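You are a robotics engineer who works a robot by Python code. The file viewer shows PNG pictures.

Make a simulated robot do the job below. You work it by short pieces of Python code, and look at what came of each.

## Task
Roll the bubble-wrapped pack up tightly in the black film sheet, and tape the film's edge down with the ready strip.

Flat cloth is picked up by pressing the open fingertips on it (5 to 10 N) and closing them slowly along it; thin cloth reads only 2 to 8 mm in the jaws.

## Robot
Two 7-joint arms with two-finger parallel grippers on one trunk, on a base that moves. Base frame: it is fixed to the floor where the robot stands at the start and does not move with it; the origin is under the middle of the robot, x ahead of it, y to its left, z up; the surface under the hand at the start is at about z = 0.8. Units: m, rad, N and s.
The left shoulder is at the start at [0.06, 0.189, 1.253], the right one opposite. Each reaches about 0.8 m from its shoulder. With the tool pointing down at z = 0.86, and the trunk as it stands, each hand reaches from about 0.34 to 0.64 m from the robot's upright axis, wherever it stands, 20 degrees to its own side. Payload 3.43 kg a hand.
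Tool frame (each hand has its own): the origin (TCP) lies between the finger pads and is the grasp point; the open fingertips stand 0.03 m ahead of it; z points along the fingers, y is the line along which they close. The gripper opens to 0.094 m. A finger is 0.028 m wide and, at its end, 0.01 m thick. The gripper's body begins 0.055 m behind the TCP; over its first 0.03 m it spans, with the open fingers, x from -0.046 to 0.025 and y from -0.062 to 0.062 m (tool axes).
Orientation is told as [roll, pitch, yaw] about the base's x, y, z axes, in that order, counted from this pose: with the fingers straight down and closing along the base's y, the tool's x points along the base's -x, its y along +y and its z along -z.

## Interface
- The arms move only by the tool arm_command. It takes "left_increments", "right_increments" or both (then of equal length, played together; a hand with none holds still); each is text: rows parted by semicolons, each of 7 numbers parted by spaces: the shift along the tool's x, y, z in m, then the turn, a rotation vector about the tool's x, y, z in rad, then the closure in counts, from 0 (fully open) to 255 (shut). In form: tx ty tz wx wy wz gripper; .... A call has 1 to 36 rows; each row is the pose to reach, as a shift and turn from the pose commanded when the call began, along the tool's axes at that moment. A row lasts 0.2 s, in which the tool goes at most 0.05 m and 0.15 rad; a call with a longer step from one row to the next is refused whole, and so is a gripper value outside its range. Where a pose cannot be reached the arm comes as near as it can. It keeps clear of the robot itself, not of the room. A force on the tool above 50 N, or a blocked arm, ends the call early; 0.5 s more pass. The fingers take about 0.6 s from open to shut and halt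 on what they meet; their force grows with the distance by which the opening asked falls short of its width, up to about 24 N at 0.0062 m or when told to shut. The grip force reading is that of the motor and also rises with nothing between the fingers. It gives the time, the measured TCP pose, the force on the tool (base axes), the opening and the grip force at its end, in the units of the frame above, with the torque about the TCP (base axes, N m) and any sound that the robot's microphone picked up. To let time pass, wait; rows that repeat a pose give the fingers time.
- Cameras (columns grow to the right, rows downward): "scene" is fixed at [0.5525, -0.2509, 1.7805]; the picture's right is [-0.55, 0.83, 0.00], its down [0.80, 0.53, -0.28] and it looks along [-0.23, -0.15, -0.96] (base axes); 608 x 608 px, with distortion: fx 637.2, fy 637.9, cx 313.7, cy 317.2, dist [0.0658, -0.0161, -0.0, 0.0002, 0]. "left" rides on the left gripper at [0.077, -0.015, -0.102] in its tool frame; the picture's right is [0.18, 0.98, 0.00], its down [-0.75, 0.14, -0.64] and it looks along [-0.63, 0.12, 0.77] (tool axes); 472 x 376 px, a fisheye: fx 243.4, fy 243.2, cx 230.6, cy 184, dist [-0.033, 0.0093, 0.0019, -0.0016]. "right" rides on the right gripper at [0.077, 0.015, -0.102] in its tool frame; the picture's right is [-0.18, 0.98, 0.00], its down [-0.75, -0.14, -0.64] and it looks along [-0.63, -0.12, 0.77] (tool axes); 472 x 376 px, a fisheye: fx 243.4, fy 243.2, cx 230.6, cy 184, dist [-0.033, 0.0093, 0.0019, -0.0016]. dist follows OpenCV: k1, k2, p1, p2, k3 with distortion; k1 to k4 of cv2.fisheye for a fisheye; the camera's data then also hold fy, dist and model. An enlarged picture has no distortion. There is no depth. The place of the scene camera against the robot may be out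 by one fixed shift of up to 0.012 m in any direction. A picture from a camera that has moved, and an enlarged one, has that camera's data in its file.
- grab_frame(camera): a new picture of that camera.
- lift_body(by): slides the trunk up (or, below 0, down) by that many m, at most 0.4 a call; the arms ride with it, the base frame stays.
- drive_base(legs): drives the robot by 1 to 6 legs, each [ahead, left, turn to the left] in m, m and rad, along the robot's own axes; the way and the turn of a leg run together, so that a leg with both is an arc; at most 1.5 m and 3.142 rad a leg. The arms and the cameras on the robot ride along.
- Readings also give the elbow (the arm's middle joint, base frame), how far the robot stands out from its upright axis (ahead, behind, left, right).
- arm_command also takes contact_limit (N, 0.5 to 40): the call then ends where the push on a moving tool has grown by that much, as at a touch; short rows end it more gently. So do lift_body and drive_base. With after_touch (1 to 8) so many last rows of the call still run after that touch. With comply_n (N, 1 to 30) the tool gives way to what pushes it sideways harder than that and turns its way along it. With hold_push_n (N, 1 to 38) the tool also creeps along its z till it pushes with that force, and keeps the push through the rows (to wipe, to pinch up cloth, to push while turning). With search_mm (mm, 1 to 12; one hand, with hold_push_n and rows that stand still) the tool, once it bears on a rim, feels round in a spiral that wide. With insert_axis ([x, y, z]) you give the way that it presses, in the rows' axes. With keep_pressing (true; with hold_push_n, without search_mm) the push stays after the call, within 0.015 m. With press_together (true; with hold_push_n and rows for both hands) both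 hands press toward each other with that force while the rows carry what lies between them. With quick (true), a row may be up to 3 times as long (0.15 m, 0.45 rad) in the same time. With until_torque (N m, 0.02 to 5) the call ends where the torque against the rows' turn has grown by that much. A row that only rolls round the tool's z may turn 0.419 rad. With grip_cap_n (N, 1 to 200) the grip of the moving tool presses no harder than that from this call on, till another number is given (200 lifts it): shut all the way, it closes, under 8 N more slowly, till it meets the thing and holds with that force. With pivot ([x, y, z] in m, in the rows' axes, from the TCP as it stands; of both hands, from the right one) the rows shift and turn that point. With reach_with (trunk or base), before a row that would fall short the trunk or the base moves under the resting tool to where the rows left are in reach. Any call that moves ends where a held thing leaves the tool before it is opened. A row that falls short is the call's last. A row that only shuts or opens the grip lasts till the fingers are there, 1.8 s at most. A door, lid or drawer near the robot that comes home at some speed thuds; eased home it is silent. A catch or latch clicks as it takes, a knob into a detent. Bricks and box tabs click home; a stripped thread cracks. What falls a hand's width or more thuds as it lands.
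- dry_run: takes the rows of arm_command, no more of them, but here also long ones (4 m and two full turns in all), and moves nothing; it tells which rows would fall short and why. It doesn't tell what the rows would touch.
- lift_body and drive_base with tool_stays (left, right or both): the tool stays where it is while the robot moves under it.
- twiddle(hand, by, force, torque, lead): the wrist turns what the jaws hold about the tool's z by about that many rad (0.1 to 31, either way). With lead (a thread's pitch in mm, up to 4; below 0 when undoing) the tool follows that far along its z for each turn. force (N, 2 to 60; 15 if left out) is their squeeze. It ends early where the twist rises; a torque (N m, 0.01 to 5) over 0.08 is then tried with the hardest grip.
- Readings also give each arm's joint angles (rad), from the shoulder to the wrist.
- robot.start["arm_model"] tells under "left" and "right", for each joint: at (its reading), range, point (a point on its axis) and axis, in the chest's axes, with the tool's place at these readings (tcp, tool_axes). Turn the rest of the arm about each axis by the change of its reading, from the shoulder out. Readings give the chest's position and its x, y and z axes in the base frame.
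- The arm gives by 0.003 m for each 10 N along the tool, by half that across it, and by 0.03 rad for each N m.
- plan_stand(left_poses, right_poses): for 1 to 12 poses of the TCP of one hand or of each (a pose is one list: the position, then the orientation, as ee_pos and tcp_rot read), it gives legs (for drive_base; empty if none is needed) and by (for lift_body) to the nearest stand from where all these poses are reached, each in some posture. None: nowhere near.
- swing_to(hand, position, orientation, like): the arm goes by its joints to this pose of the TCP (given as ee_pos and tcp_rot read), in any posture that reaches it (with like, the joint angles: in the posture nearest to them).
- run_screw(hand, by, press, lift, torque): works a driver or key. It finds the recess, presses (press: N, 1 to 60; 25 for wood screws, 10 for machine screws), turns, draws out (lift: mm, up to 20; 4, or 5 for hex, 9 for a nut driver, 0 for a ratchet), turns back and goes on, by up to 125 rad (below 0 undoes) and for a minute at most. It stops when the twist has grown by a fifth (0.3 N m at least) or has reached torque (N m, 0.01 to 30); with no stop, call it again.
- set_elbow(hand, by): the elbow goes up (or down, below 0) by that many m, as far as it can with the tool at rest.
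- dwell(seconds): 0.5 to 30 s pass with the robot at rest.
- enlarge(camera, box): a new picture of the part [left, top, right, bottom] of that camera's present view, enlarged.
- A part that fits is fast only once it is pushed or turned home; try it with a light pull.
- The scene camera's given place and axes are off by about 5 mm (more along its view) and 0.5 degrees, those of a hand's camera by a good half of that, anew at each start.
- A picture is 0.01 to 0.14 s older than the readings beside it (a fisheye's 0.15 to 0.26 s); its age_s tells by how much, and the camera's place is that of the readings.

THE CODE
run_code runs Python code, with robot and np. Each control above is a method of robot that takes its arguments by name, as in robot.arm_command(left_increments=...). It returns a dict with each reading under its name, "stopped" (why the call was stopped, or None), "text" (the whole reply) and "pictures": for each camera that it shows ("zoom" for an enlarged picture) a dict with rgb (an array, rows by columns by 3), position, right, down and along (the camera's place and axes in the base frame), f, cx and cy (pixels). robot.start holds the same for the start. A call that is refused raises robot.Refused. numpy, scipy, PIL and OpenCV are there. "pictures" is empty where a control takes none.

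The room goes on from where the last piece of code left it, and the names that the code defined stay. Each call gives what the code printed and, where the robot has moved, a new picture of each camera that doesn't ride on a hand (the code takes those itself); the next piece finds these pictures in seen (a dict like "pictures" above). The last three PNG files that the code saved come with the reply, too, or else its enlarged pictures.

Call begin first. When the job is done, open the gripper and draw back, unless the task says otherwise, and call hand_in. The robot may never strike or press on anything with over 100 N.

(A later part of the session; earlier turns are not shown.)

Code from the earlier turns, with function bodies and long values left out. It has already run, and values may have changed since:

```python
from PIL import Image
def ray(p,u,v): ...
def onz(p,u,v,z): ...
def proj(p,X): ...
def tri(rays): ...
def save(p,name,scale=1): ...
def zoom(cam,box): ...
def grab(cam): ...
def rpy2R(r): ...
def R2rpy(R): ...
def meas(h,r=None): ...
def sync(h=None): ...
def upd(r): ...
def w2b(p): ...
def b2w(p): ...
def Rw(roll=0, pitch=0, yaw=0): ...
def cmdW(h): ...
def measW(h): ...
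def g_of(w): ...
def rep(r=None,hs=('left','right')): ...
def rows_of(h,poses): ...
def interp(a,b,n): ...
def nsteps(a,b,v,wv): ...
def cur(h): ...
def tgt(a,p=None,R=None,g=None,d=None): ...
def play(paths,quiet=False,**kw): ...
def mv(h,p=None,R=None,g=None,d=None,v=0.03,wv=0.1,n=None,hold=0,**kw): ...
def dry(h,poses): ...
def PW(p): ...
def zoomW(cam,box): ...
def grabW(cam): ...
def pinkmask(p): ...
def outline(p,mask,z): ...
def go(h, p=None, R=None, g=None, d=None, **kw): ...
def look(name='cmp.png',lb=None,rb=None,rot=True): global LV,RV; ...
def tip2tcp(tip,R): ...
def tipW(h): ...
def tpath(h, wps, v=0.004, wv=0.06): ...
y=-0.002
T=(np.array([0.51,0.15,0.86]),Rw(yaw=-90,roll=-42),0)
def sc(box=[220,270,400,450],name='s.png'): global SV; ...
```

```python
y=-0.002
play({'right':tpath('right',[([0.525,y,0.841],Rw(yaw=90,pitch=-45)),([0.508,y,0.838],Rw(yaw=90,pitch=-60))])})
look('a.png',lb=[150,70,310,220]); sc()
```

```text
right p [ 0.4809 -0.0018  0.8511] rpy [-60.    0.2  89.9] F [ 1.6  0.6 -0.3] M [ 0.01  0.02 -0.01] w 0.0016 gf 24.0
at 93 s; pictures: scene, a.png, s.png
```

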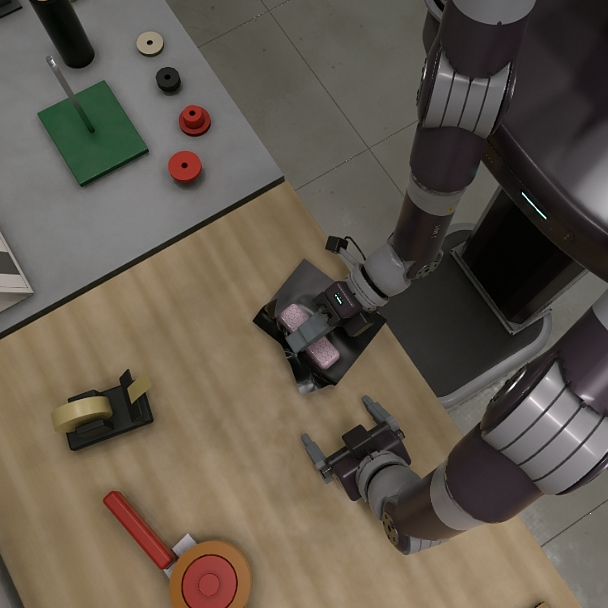

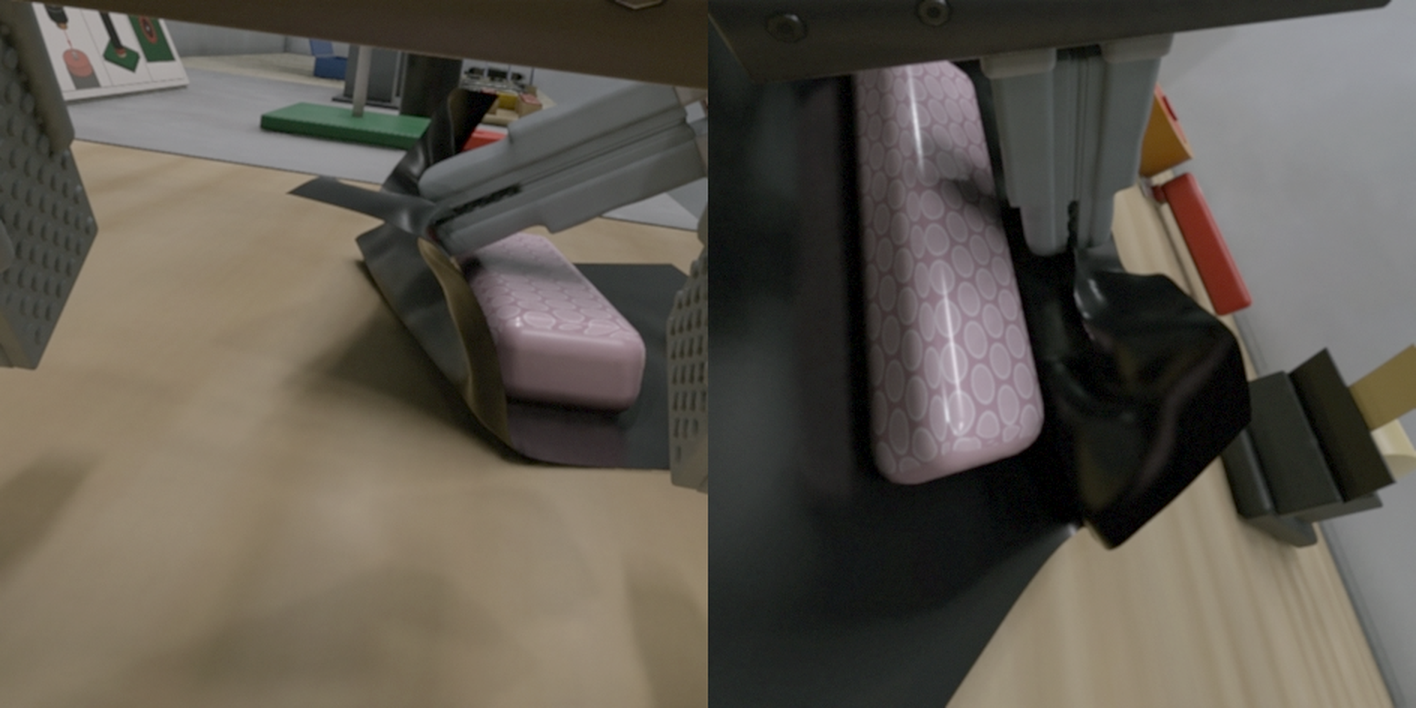

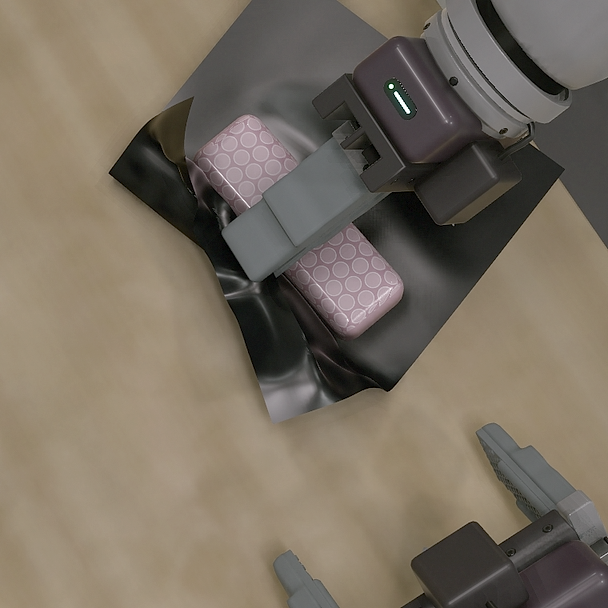

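```python
y=-0.002
play({'right':tpath('right',[([0.525,y,0.838],Rw(yaw=90,pitch=-40)),([0.545,y,0.828],Rw(yaw=90,pitch=-15)),([0.565,y,0.812],Rw(yaw=90,pitch=0))])})
look('a.png',lb=[150,70,310,220])
mv('right',g=g_of(0.04),n=8,hold=2)
mv('right',d=[0,0,0.05],v=0.01)
robot.dwell(seconds=1)
look('b.png',lb=[150,70,310,220]); sc()
```

```text
right p [ 0.564  -0.0017  0.8391] rpy [ 0.1 -0.2 89.9] F [-0.6  0.3 -0.9] M [0.04 0.02 0.02] w 0.0016 gf 23.6
right p [ 0.5641 -0.0012  0.8391] rpy [ 0.4  0.  89.8] F [0.5 0.4 0.3] M [-0.04  0.01 -0.01] w 0.0401 gf 0.0
right p [ 0.5642 -0.0016  0.8907] rpy [ 0.2  0.  89.8] F [-0.1  0.8 -0.3] M [ 0.02 -0.    0.04] w 0.0401 gf 0.1
at 102 s; pictures: scene, a.png, b.png, s.png
```

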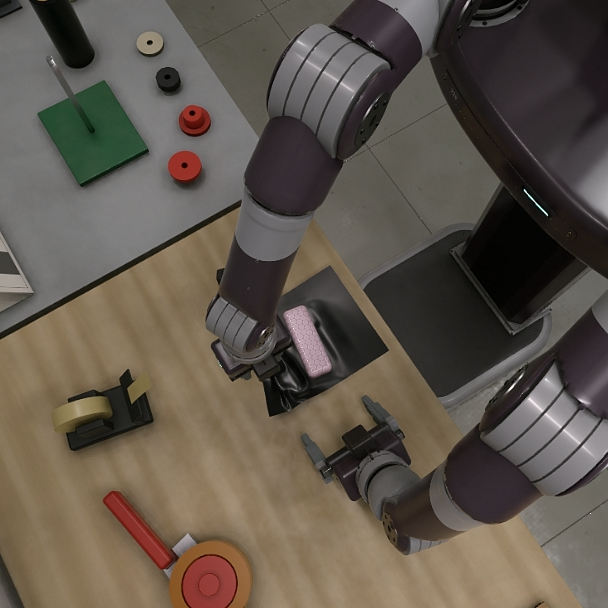

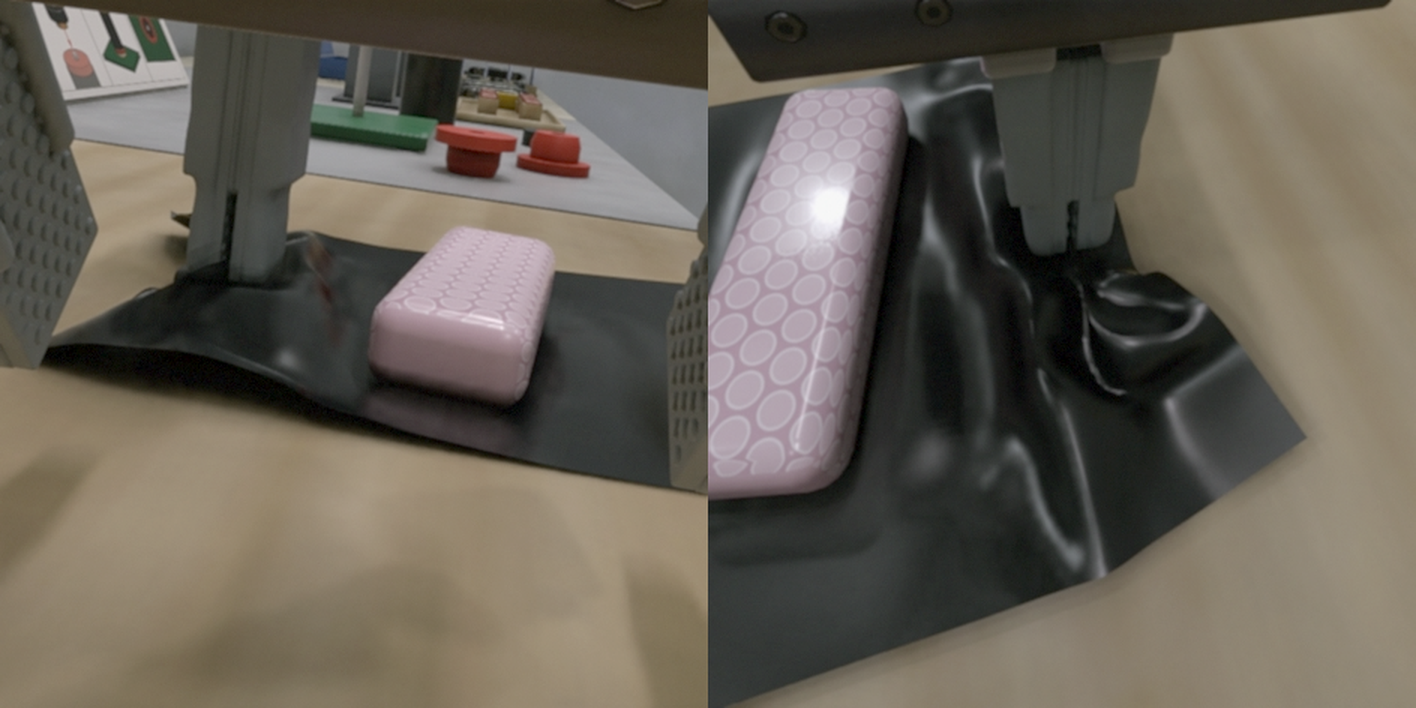

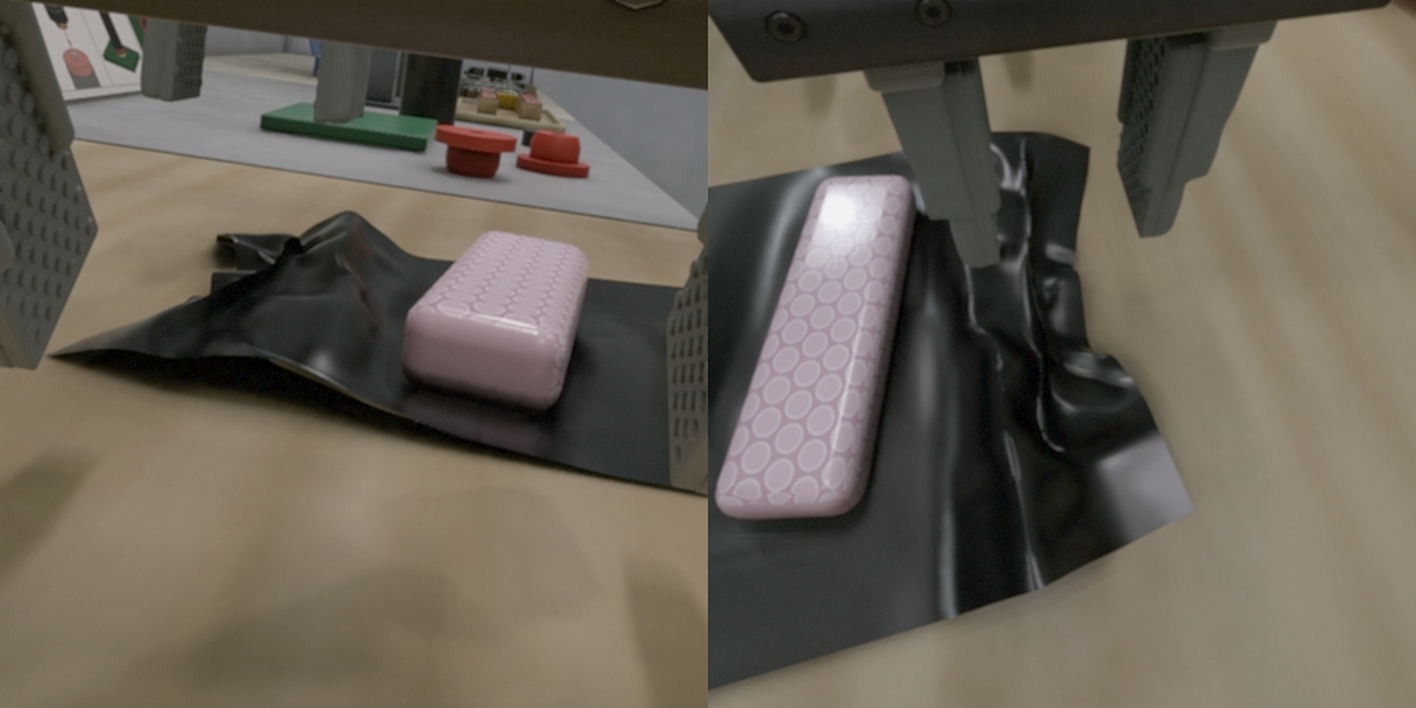

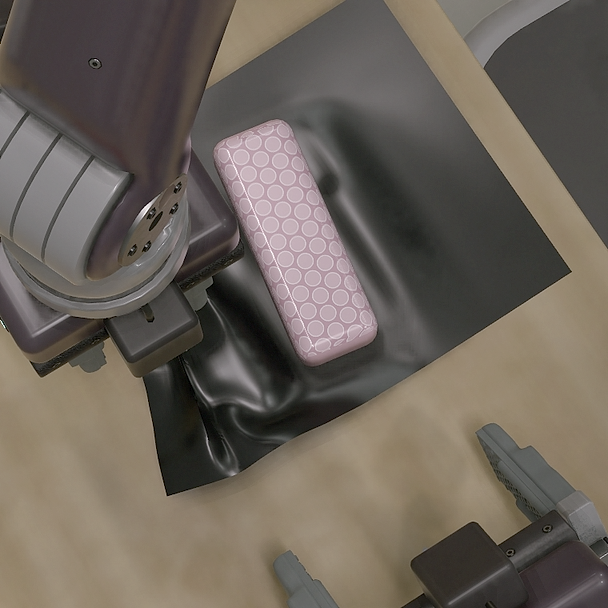

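```python
go('right',p=[0.55,-0.13,0.90],R=Rw(yaw=90,roll=15),g=0,v=0.02)
robot.dwell(seconds=3)
look('b.png',lb=[150,70,310,220],rb=[130,30,330,220]); sc()
```

```text
right p [ 0.5499 -0.1302  0.8999] rpy [ -0.3 -15.   90.3] F [0.2 0.2 0.1] M [-0.   -0.02  0.01] w 0.0938 gf 0.0
at 107 s; pictures: scene, b.png, s.png
```

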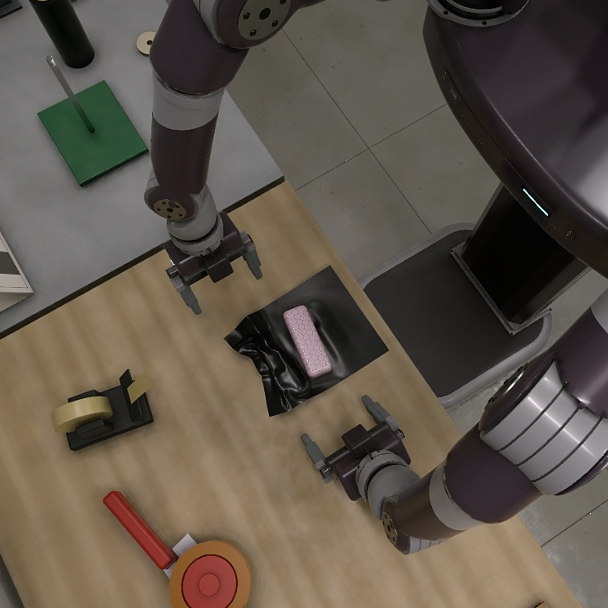

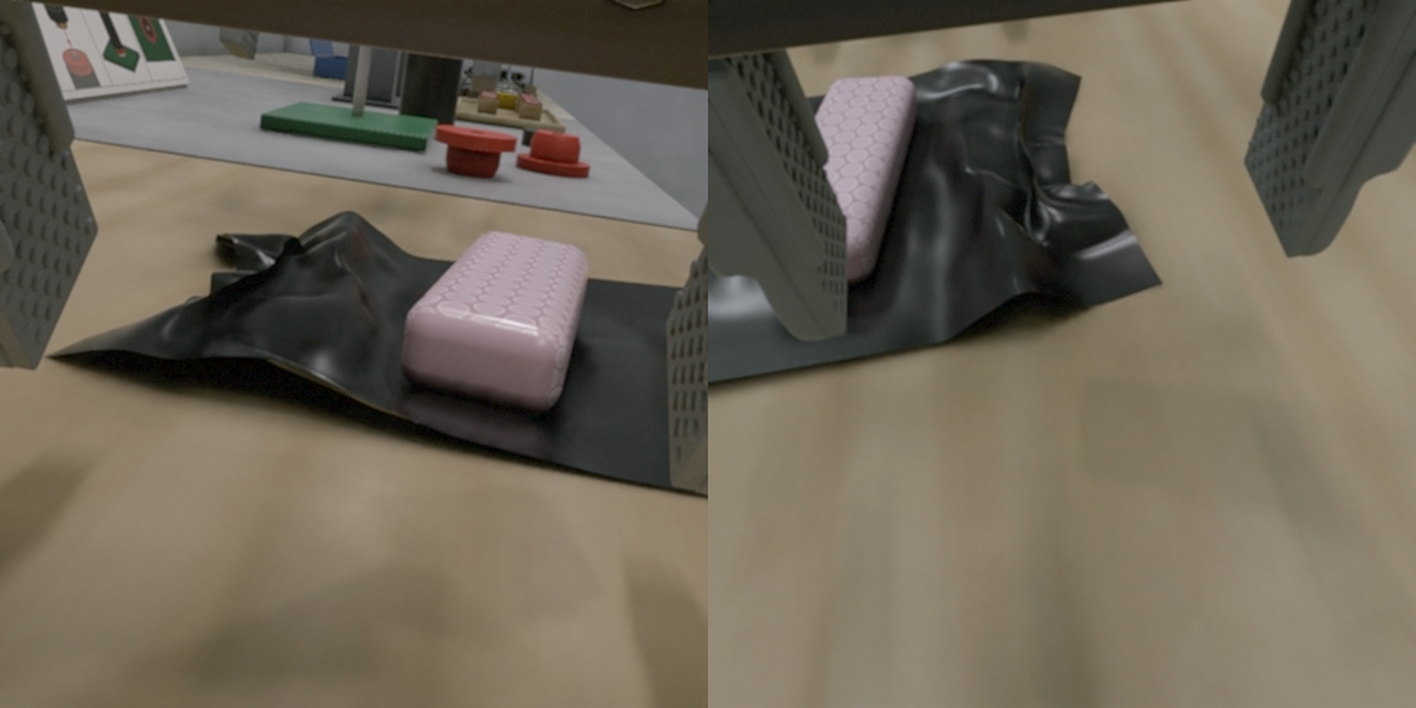

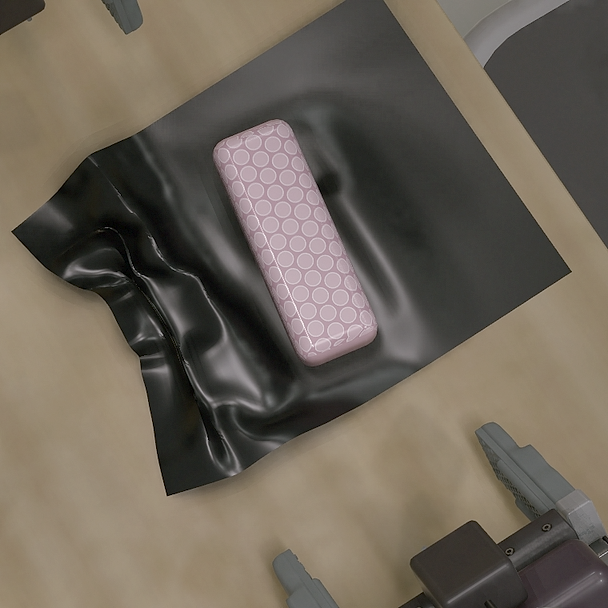

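```python
OFFS=np.array([0.0035,-0.004,0])
def sW(u,v,z=0.802,p=None): return onz(p or SV,u,v,z)+OFFS
for nm,uv,z in [('farR',(12,231),.802),('farL',(167,495),.802),('nearL',(571,271),.801),('edge mid',(141,357),.805),('edge',(100,293),.805),('edge',(62,277),.808),('ridge',(105,228),.81),('ridge',(145,295),.81),('ridge',(180,360),.81),('ridge',(215,440),.81),('ridge2',(88,157),.815),('ridge2',(170,265),.812)]: print(nm,sW(*uv,z))
print(outline(SV,pinkmask(SV),0.813))
z=zoomW('scene',[215,300,335,420]); Image.fromarray((255*(z['rgb']/255.)**0.5).astype(np.uint8)).resize((1000,1000),Image.LANCZOS).save('s.png')
```

```text
farR [ 0.5867 -0.0769  0.802 ]
farL [0.5886 0.0672 0.802 ]
nearL [0.3755 0.0779 0.801 ]
edge mid [0.5663 0.0072 0.805 ]
edge [ 0.567  -0.0287  0.805 ]
edge [ 0.5781 -0.0438  0.808 ]
ridge [ 0.5495 -0.0529  0.81  ]
ridge [ 0.55   -0.0156  0.81  ]
ridge [0.5521 0.0189 0.81  ]
ridge [0.5576 0.0587 0.81  ]
ridge2 [ 0.5391 -0.0852  0.815 ]
ridge2 [ 0.5331 -0.0212  0.812 ]
((474.5909118652344, 3.4089126586914062), (115.81156158447266, 40.102237701416016), 81.17742919921875)
at 107 s; pictures: s.png
```

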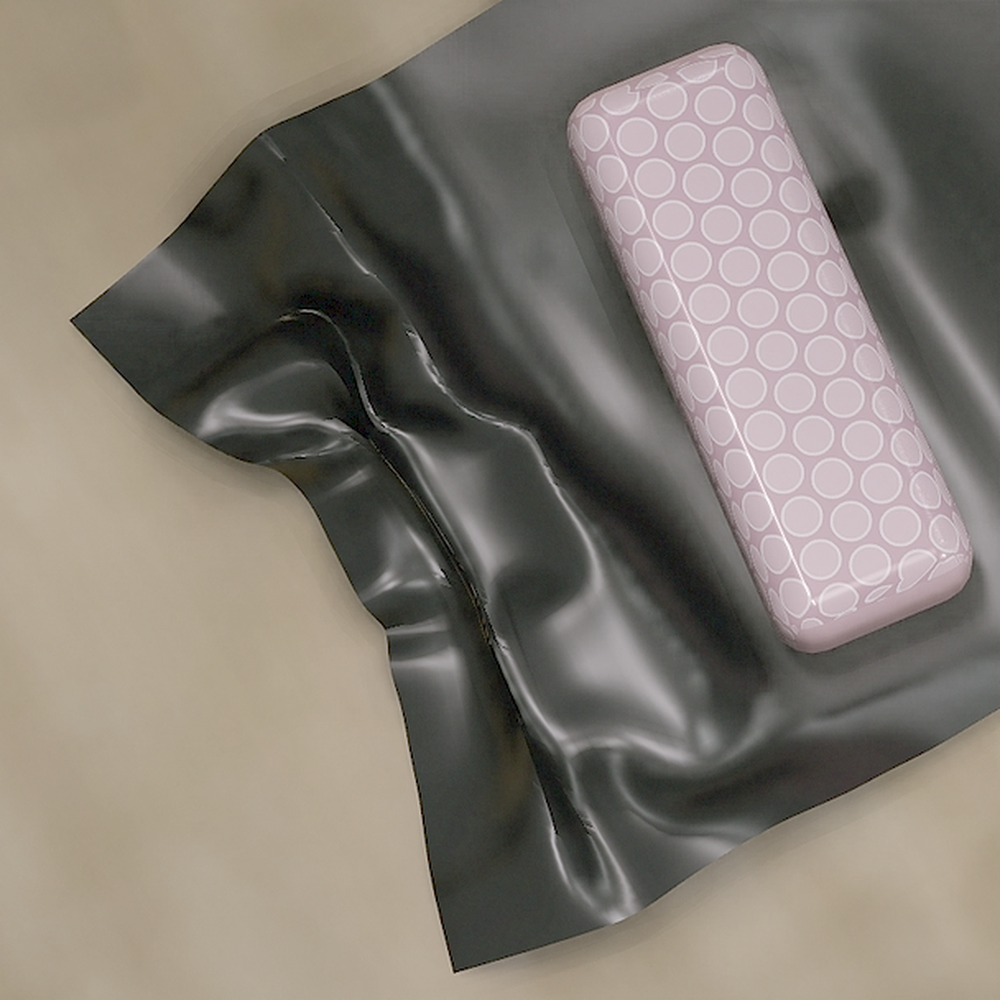

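```python
go('right',p=[0.551,-0.005,0.87],R=Rw(yaw=90),g=g_of(0.016),v=0.02)
go('right',p=[0.551,-0.005,0.848],v=0.01)
look('a.png',lb=[130,70,290,220],rb=[160,90,300,220])
```

```text
right p [ 0.5507 -0.006   0.8713] rpy [ 0.  -0.1 89.9] F [-0.2  0.6 -0.4] M [ 0.01 -0.02  0.01] w 0.0161 gf 0.2
right p [ 0.5527 -0.0061  0.8502] rpy [ 0.1 -0.1 89.9] F [ 0.9 -1.2  0.3] M [ 0.    0.   -0.01] w 0.0161 gf 0.1
at 112 s; pictures: scene, a.png
```

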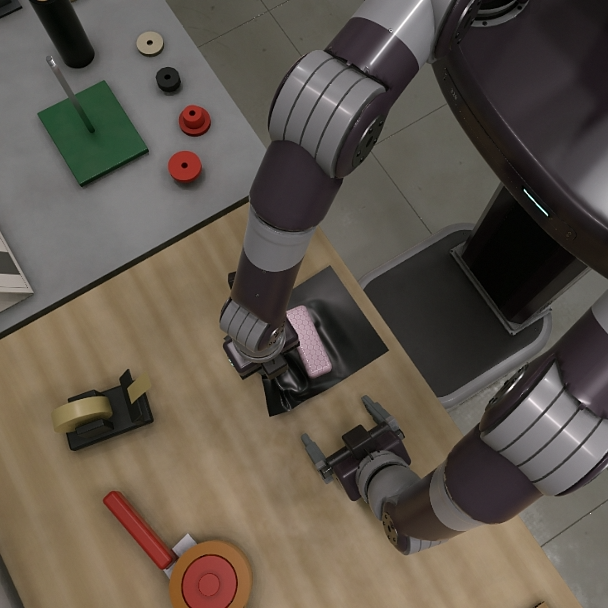

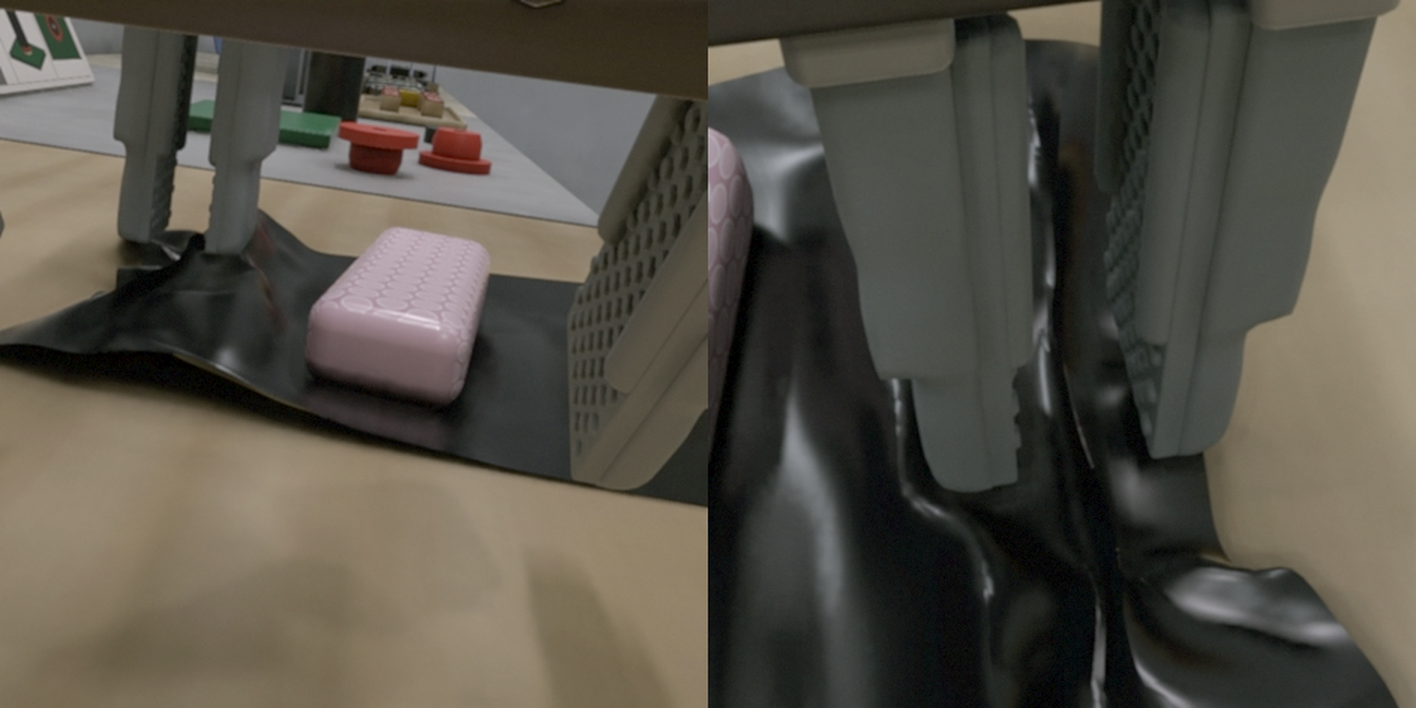

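```python
mv('right',p=[0.5525,-0.005,0.836],v=0.003)
mv('right',d=[0,0,-0.012],v=0.002,contact_limit=3)
look('a.png',lb=[130,70,290,220],rb=[160,90,300,220])
mv('right',n=1,hold=4,hold_push_n=6)
r=mv('right',d=[0.008,0,0],g=g_of(0.043),n=16,hold=2,hold_push_n=6)
look('b.png',lb=[130,70,290,220])
```

```text
right p [ 0.5533 -0.0059  0.8382] rpy [ 0.1 -0.1 89.9] F [-1.  -0.   1.1] M [0.02 0.01 0.01] w 0.0161 gf 0.1

right p [ 0.5523 -0.0055  0.8301] rpy [ 0.1 -0.1 89.9] F [-0.2 -0.3  0.6] M [ 0.03  0.   -0.02] w 0.0161 gf 0.1
STOPPED stopped in row 5 (right hand): the force on the tool changed by as much as was asked; the commanded pose now lies on the row's line, as far along as the tool got
right p [ 0.5525 -0.0049  0.8299] rpy [ 0.  -0.1 90. ] F [-0.5  0.3  6. ] M [-0.02  0.02 -0.01] w 0.0161 gf 0.1
right p [ 0.5606 -0.0046  0.8308] rpy [ 0.  0. 90.] F [-1.1  0.7  4.8] M [ 0.01  0.   -0.03] w 0.0431 gf 0.0
at 121 s; pictures: scene, a.png, b.png
```

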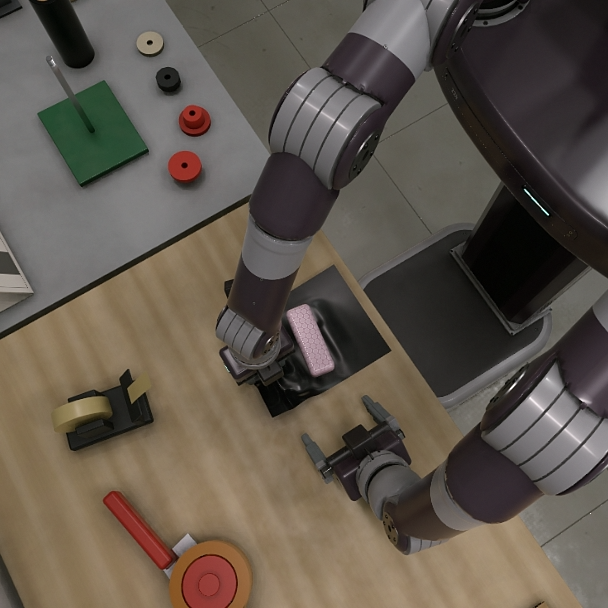

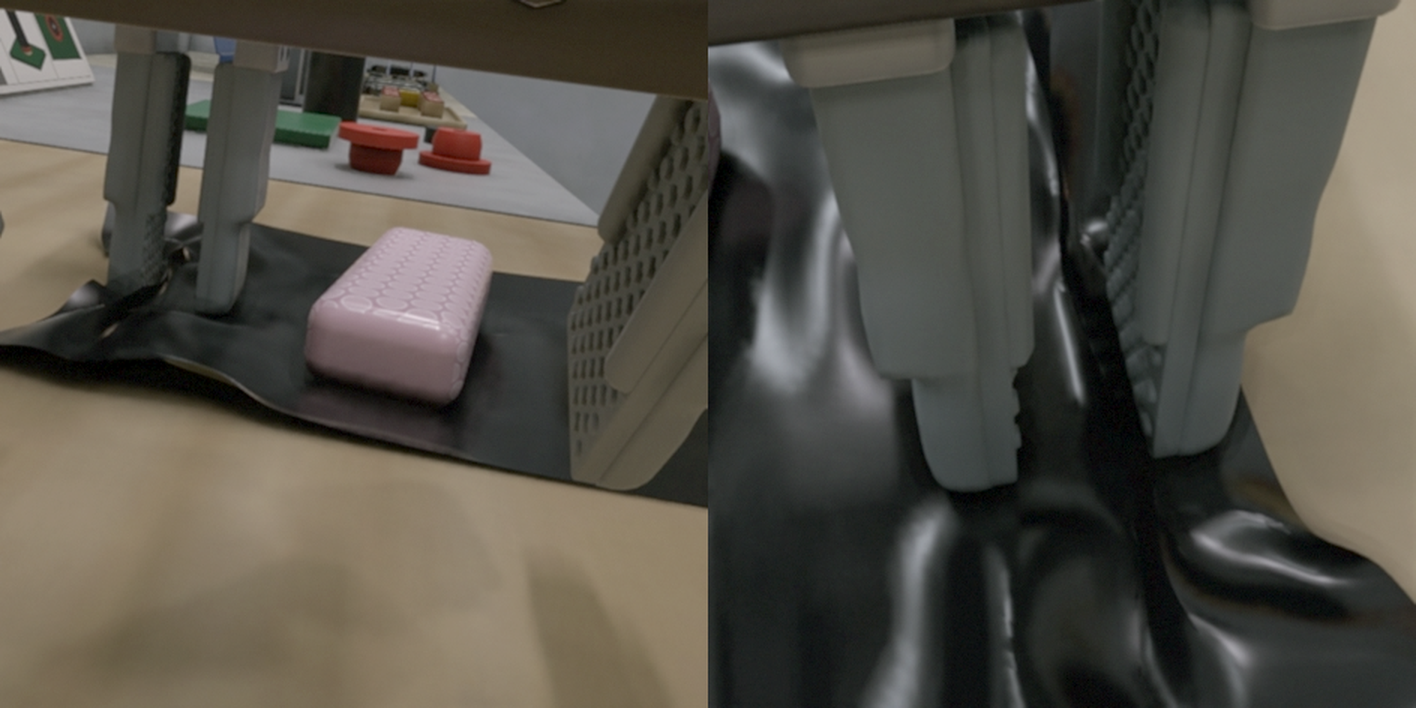

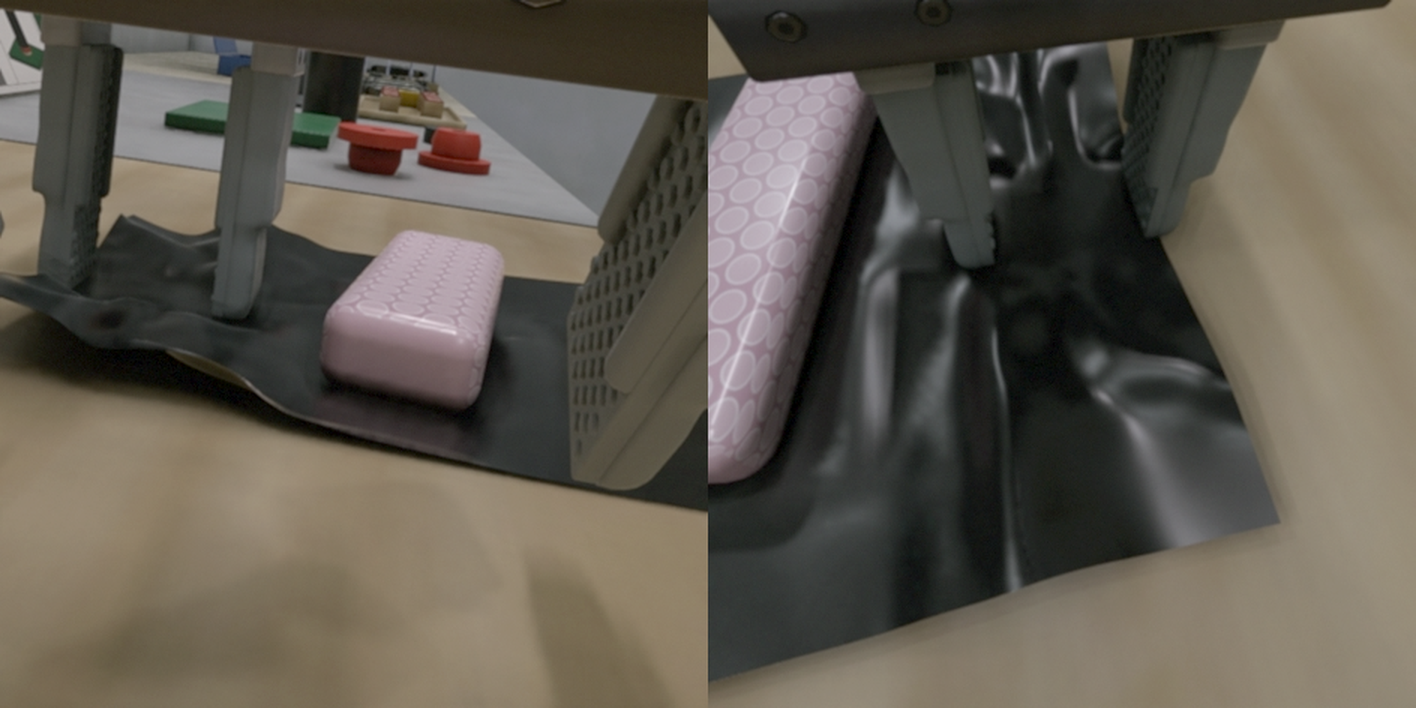

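```python
mv('right',d=[0,0,0.04],v=0.01)
go('right',p=[0.55,-0.14,0.87],R=Rw(yaw=90,roll=30),g=0,v=0.02)
look('b.png',lb=[130,70,290,220],rb=[150,60,320,220]); sc()
```

```text
right p [ 0.5594 -0.0046  0.8683] rpy [ 0.  -0.1 90. ] F [-0.3  0.3  0.2] M [-0.06 -0.01 -0.02] w 0.0435 gf 0.1
right p [ 0.5484 -0.1402  0.8682] rpy [  0.3 -29.8  89.8] F [-0.2 -0.5  0.4] M [-0.02  0.   -0.03] w 0.0938 gf 0.1
at 125 s; pictures: scene, b.png, s.png
```

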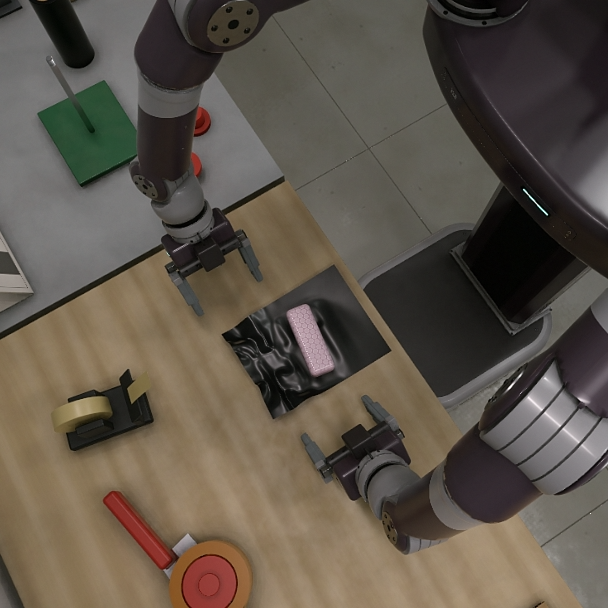

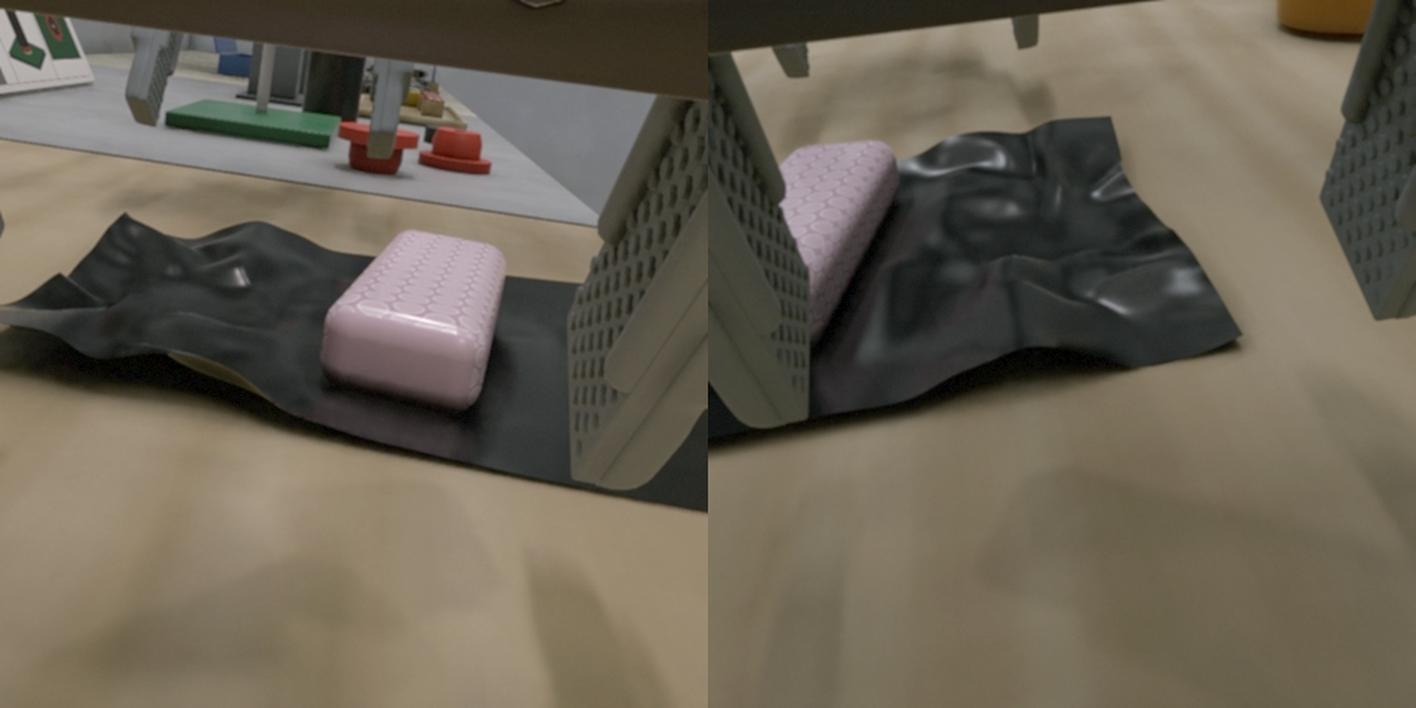

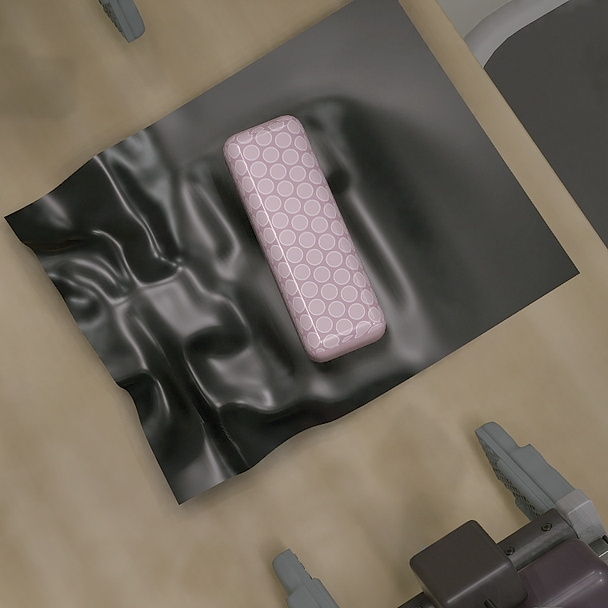

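```python
sc(box=[210,250,400,440])
go('left',p=[0.50,0.10,0.90],R=Rw(yaw=-95,roll=-10),v=0.03)
go('left',p=[0.476,0.0,0.885],R=Rw(yaw=-99),v=0.02)
F1=grabW('left'); Image.fromarray((255*(F1['rgb']/255.)**0.6).astype(np.uint8)).resize((944,752),Image.LANCZOS).save('l.png')
print(outline(F1,pinkmask(F1),0.813),outline(SV,pinkmask(SV),0.813))
```

```text
left p [0.4992 0.1013 0.898 ] rpy [  1.  -10.  -95.5] F [ 0.6 -0.1  0. ] M [ 0.    0.   -0.02] w 0.0938 gf 0.1
left p [0.4776 0.0007 0.8851] rpy [  0.   -0.3 -98.7] F [0.6 0.1 1. ] M [-0.01  0.02  0.  ] w 0.0938 gf 0.1
((475.0549621582031, -0.4122047424316406), (121.92668914794922, 42.38864517211914), 80.17677307128906) ((469.8203125, 3.9169158935546875), (115.831787109375, 40.269134521484375), 80.54103088378906)
at 131 s; pictures: scene, s.png, l.png
```

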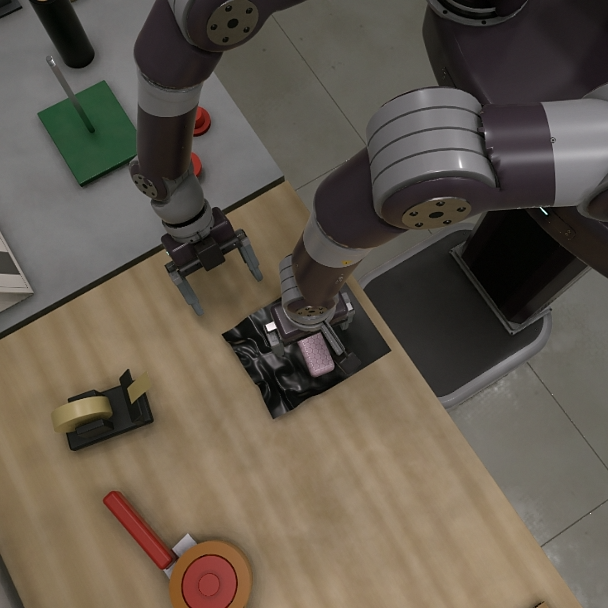

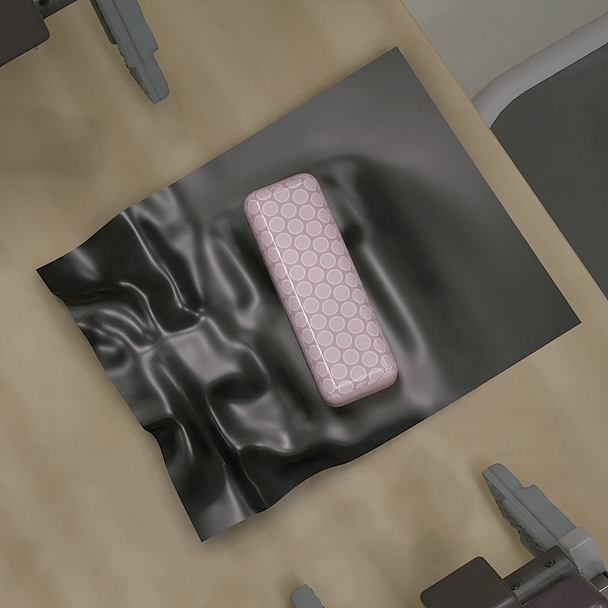

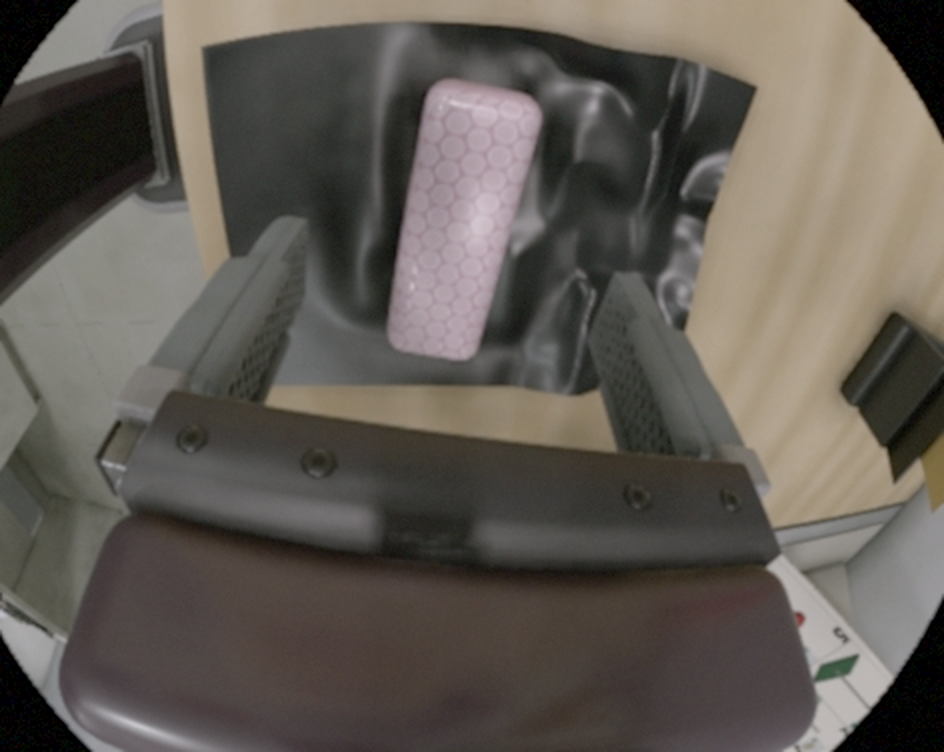

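```python
OFFS=np.array([0.0045,-0.004,0])
cs={nm:sW(*uv,z) for nm,uv,z in [('farR',(36,270),.804),('farL',(202,542),.808),('nearL',(581,323),.801),('nearR',(397,46),.801)]}
print(cs); print(onz(F1,203/2,47/2,.801),onz(F1,757/2,88/2,.808))
e=cs['nearL']-cs['nearR']; ang=np.degrees(np.arctan2(-e[0],e[1])); print(ang,(cs['nearL']+cs['nearR'])/2)
go('left',p=[0.4748,-0.001,0.86],R=Rw(yaw=-99.6),g=g_of(0.054),v=0.02)
mv('left',p=[0.4748,-0.001,0.8335],v=0.005)
mv('left',g=255,n=1,hold=5,grip_cap_n=14)
mv('left',d=[0,0,0.014],v=0.004)
look('a.png',lb=[110,0,350,230],rb=[150,60,320,220])
```

```text
{'farR': array([ 0.5876, -0.0839,  0.804 ]), 'farL': array([0.5872, 0.0748, 0.808 ]), 'nearL': array([0.3738, 0.081 , 0.801 ]), 'nearR': array([ 0.3721, -0.0896,  0.801 ])}
[0.3735 0.082  0.801 ] [0.5902 0.0766 0.808 ]
-0.5567863274587305 [ 0.373  -0.0043  0.801 ]
left p [ 0.473  -0.0005  0.8603] rpy [  0.2  -0.5 -99.6] F [ 0.6 -0.1 -0.3] M [ 0.04 -0.02 -0.01] w 0.0538 gf 0.1
left p [ 0.4748 -0.0015  0.8339] rpy [  0.2  -0.3 -99.7] F [-0.2  0.9  0. ] M [-0.03 -0.    0.02] w 0.0538 gf 0.1
left p [ 0.475  -0.0019  0.8342] rpy [  0.   -0.2 -99.7] F [ 0.5  0.2 -0.3] M [ 0.02 -0.   -0.02] w 0.0399 gf 14.2
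left p [ 0.4731 -0.0001  0.8486] rpy [  0.   -0.2 -99.7] F [-0.5  0.1 -0.4] M [-0.03  0.01  0.01] w 0.0399 gf 13.9
at 138 s; pictures: scene, a.png
```

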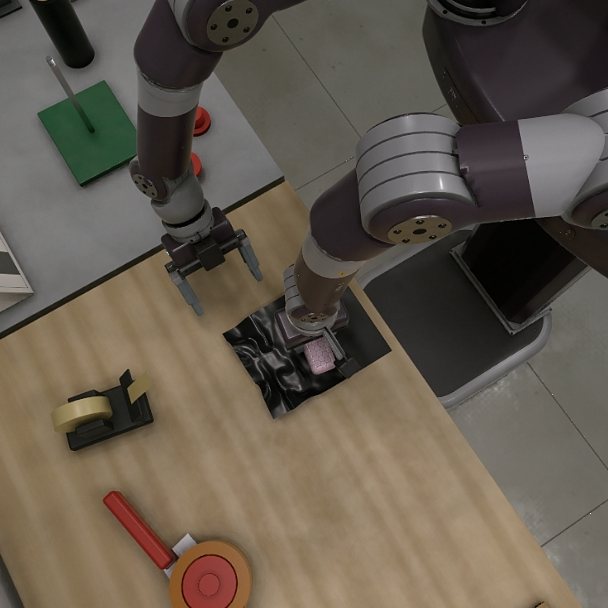

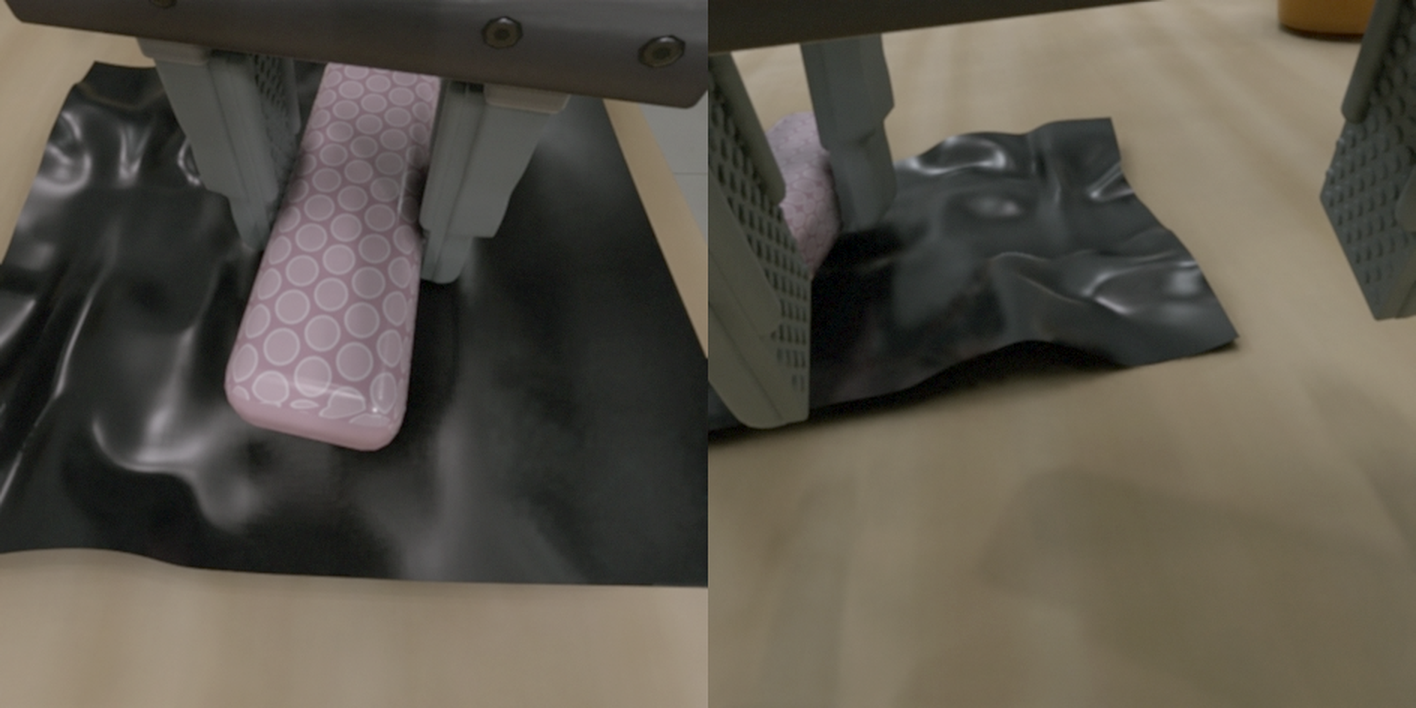

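```python
mv('left',p=[0.5105,-0.004,0.850],R=Rw(yaw=-90.3),v=0.005,wv=0.03)
sync('left'); mv('left',p=[0.5105,-0.004,0.840],R=Rw(yaw=-90.3),v=0.003)
mv('left',d=[0,0,-0.012],v=0.002,contact_limit=4)
look('a.png',lb=[110,0,350,230],rb=[150,60,320,220])
mv('left',g=g_of(0.052),n=3,hold=2)
mv('left',d=[0,0,0.05],v=0.01)
go('left',p=[0.56,0.15,0.86],R=Rw(yaw=-90,roll=-42),g=0,v=0.02)
go('right',p=[0.57,-0.15,0.86],R=Rw(yaw=90,roll=35),g=0,v=0.02)
look('b.png',lb=[150,70,310,220],rb=[150,70,310,220]); sc(box=[210,250,400,440])
```

```text
left p [ 0.5083 -0.005   0.8502] rpy [  0.1  -0.2 -90.4] F [ 0.1 -0.2 -0.7] M [0.   0.02 0.  ] w 0.0399 gf 14.1
left p [ 0.5122 -0.0034  0.8391] rpy [  0.1  -0.2 -90.4] F [ 0.9  0.3 -0.6] M [-0.   -0.01  0.03] w 0.0399 gf 14.0

left p [ 0.5111 -0.0029  0.8335] rpy [  0.1  -0.3 -90.4] F [ 0.8 -0.3 -0.1] M [-0.03 -0.03 -0.01] w 0.0399 gf 13.7
STOPPED stopped in row 6 (left hand): the force on the tool changed by as much as was asked; the commanded pose now lies on the row's line, as far along as the tool got
left p [ 0.5112 -0.003   0.8336] rpy [  0.1  -0.2 -90.4] F [-0.3 -1.   1. ] M [-0.    0.03 -0.01] w 0.0518 gf 0.1
left p [ 0.5125 -0.0032  0.8841] rpy [  0.1  -0.2 -90.4] F [ 0.   0.4 -0.2] M [0.01 0.02 0.  ] w 0.0518 gf 0.1
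left p [0.5615 0.1497 0.8619] rpy [ -0.2 -41.7 -90.1] F [ 1.1 -0.   0.1] M [-0.02 -0.01  0.03] w 0.0939 gf 0.0
right p [ 0.5688 -0.1498  0.8604] rpy [ -0.1 -34.8  89.9] F [0.3 0.3 1.2] M [-0.    0.03 -0.02] w 0.0938 gf 0.1
at 151 s; pictures: scene, a.png, b.png, s.png
```

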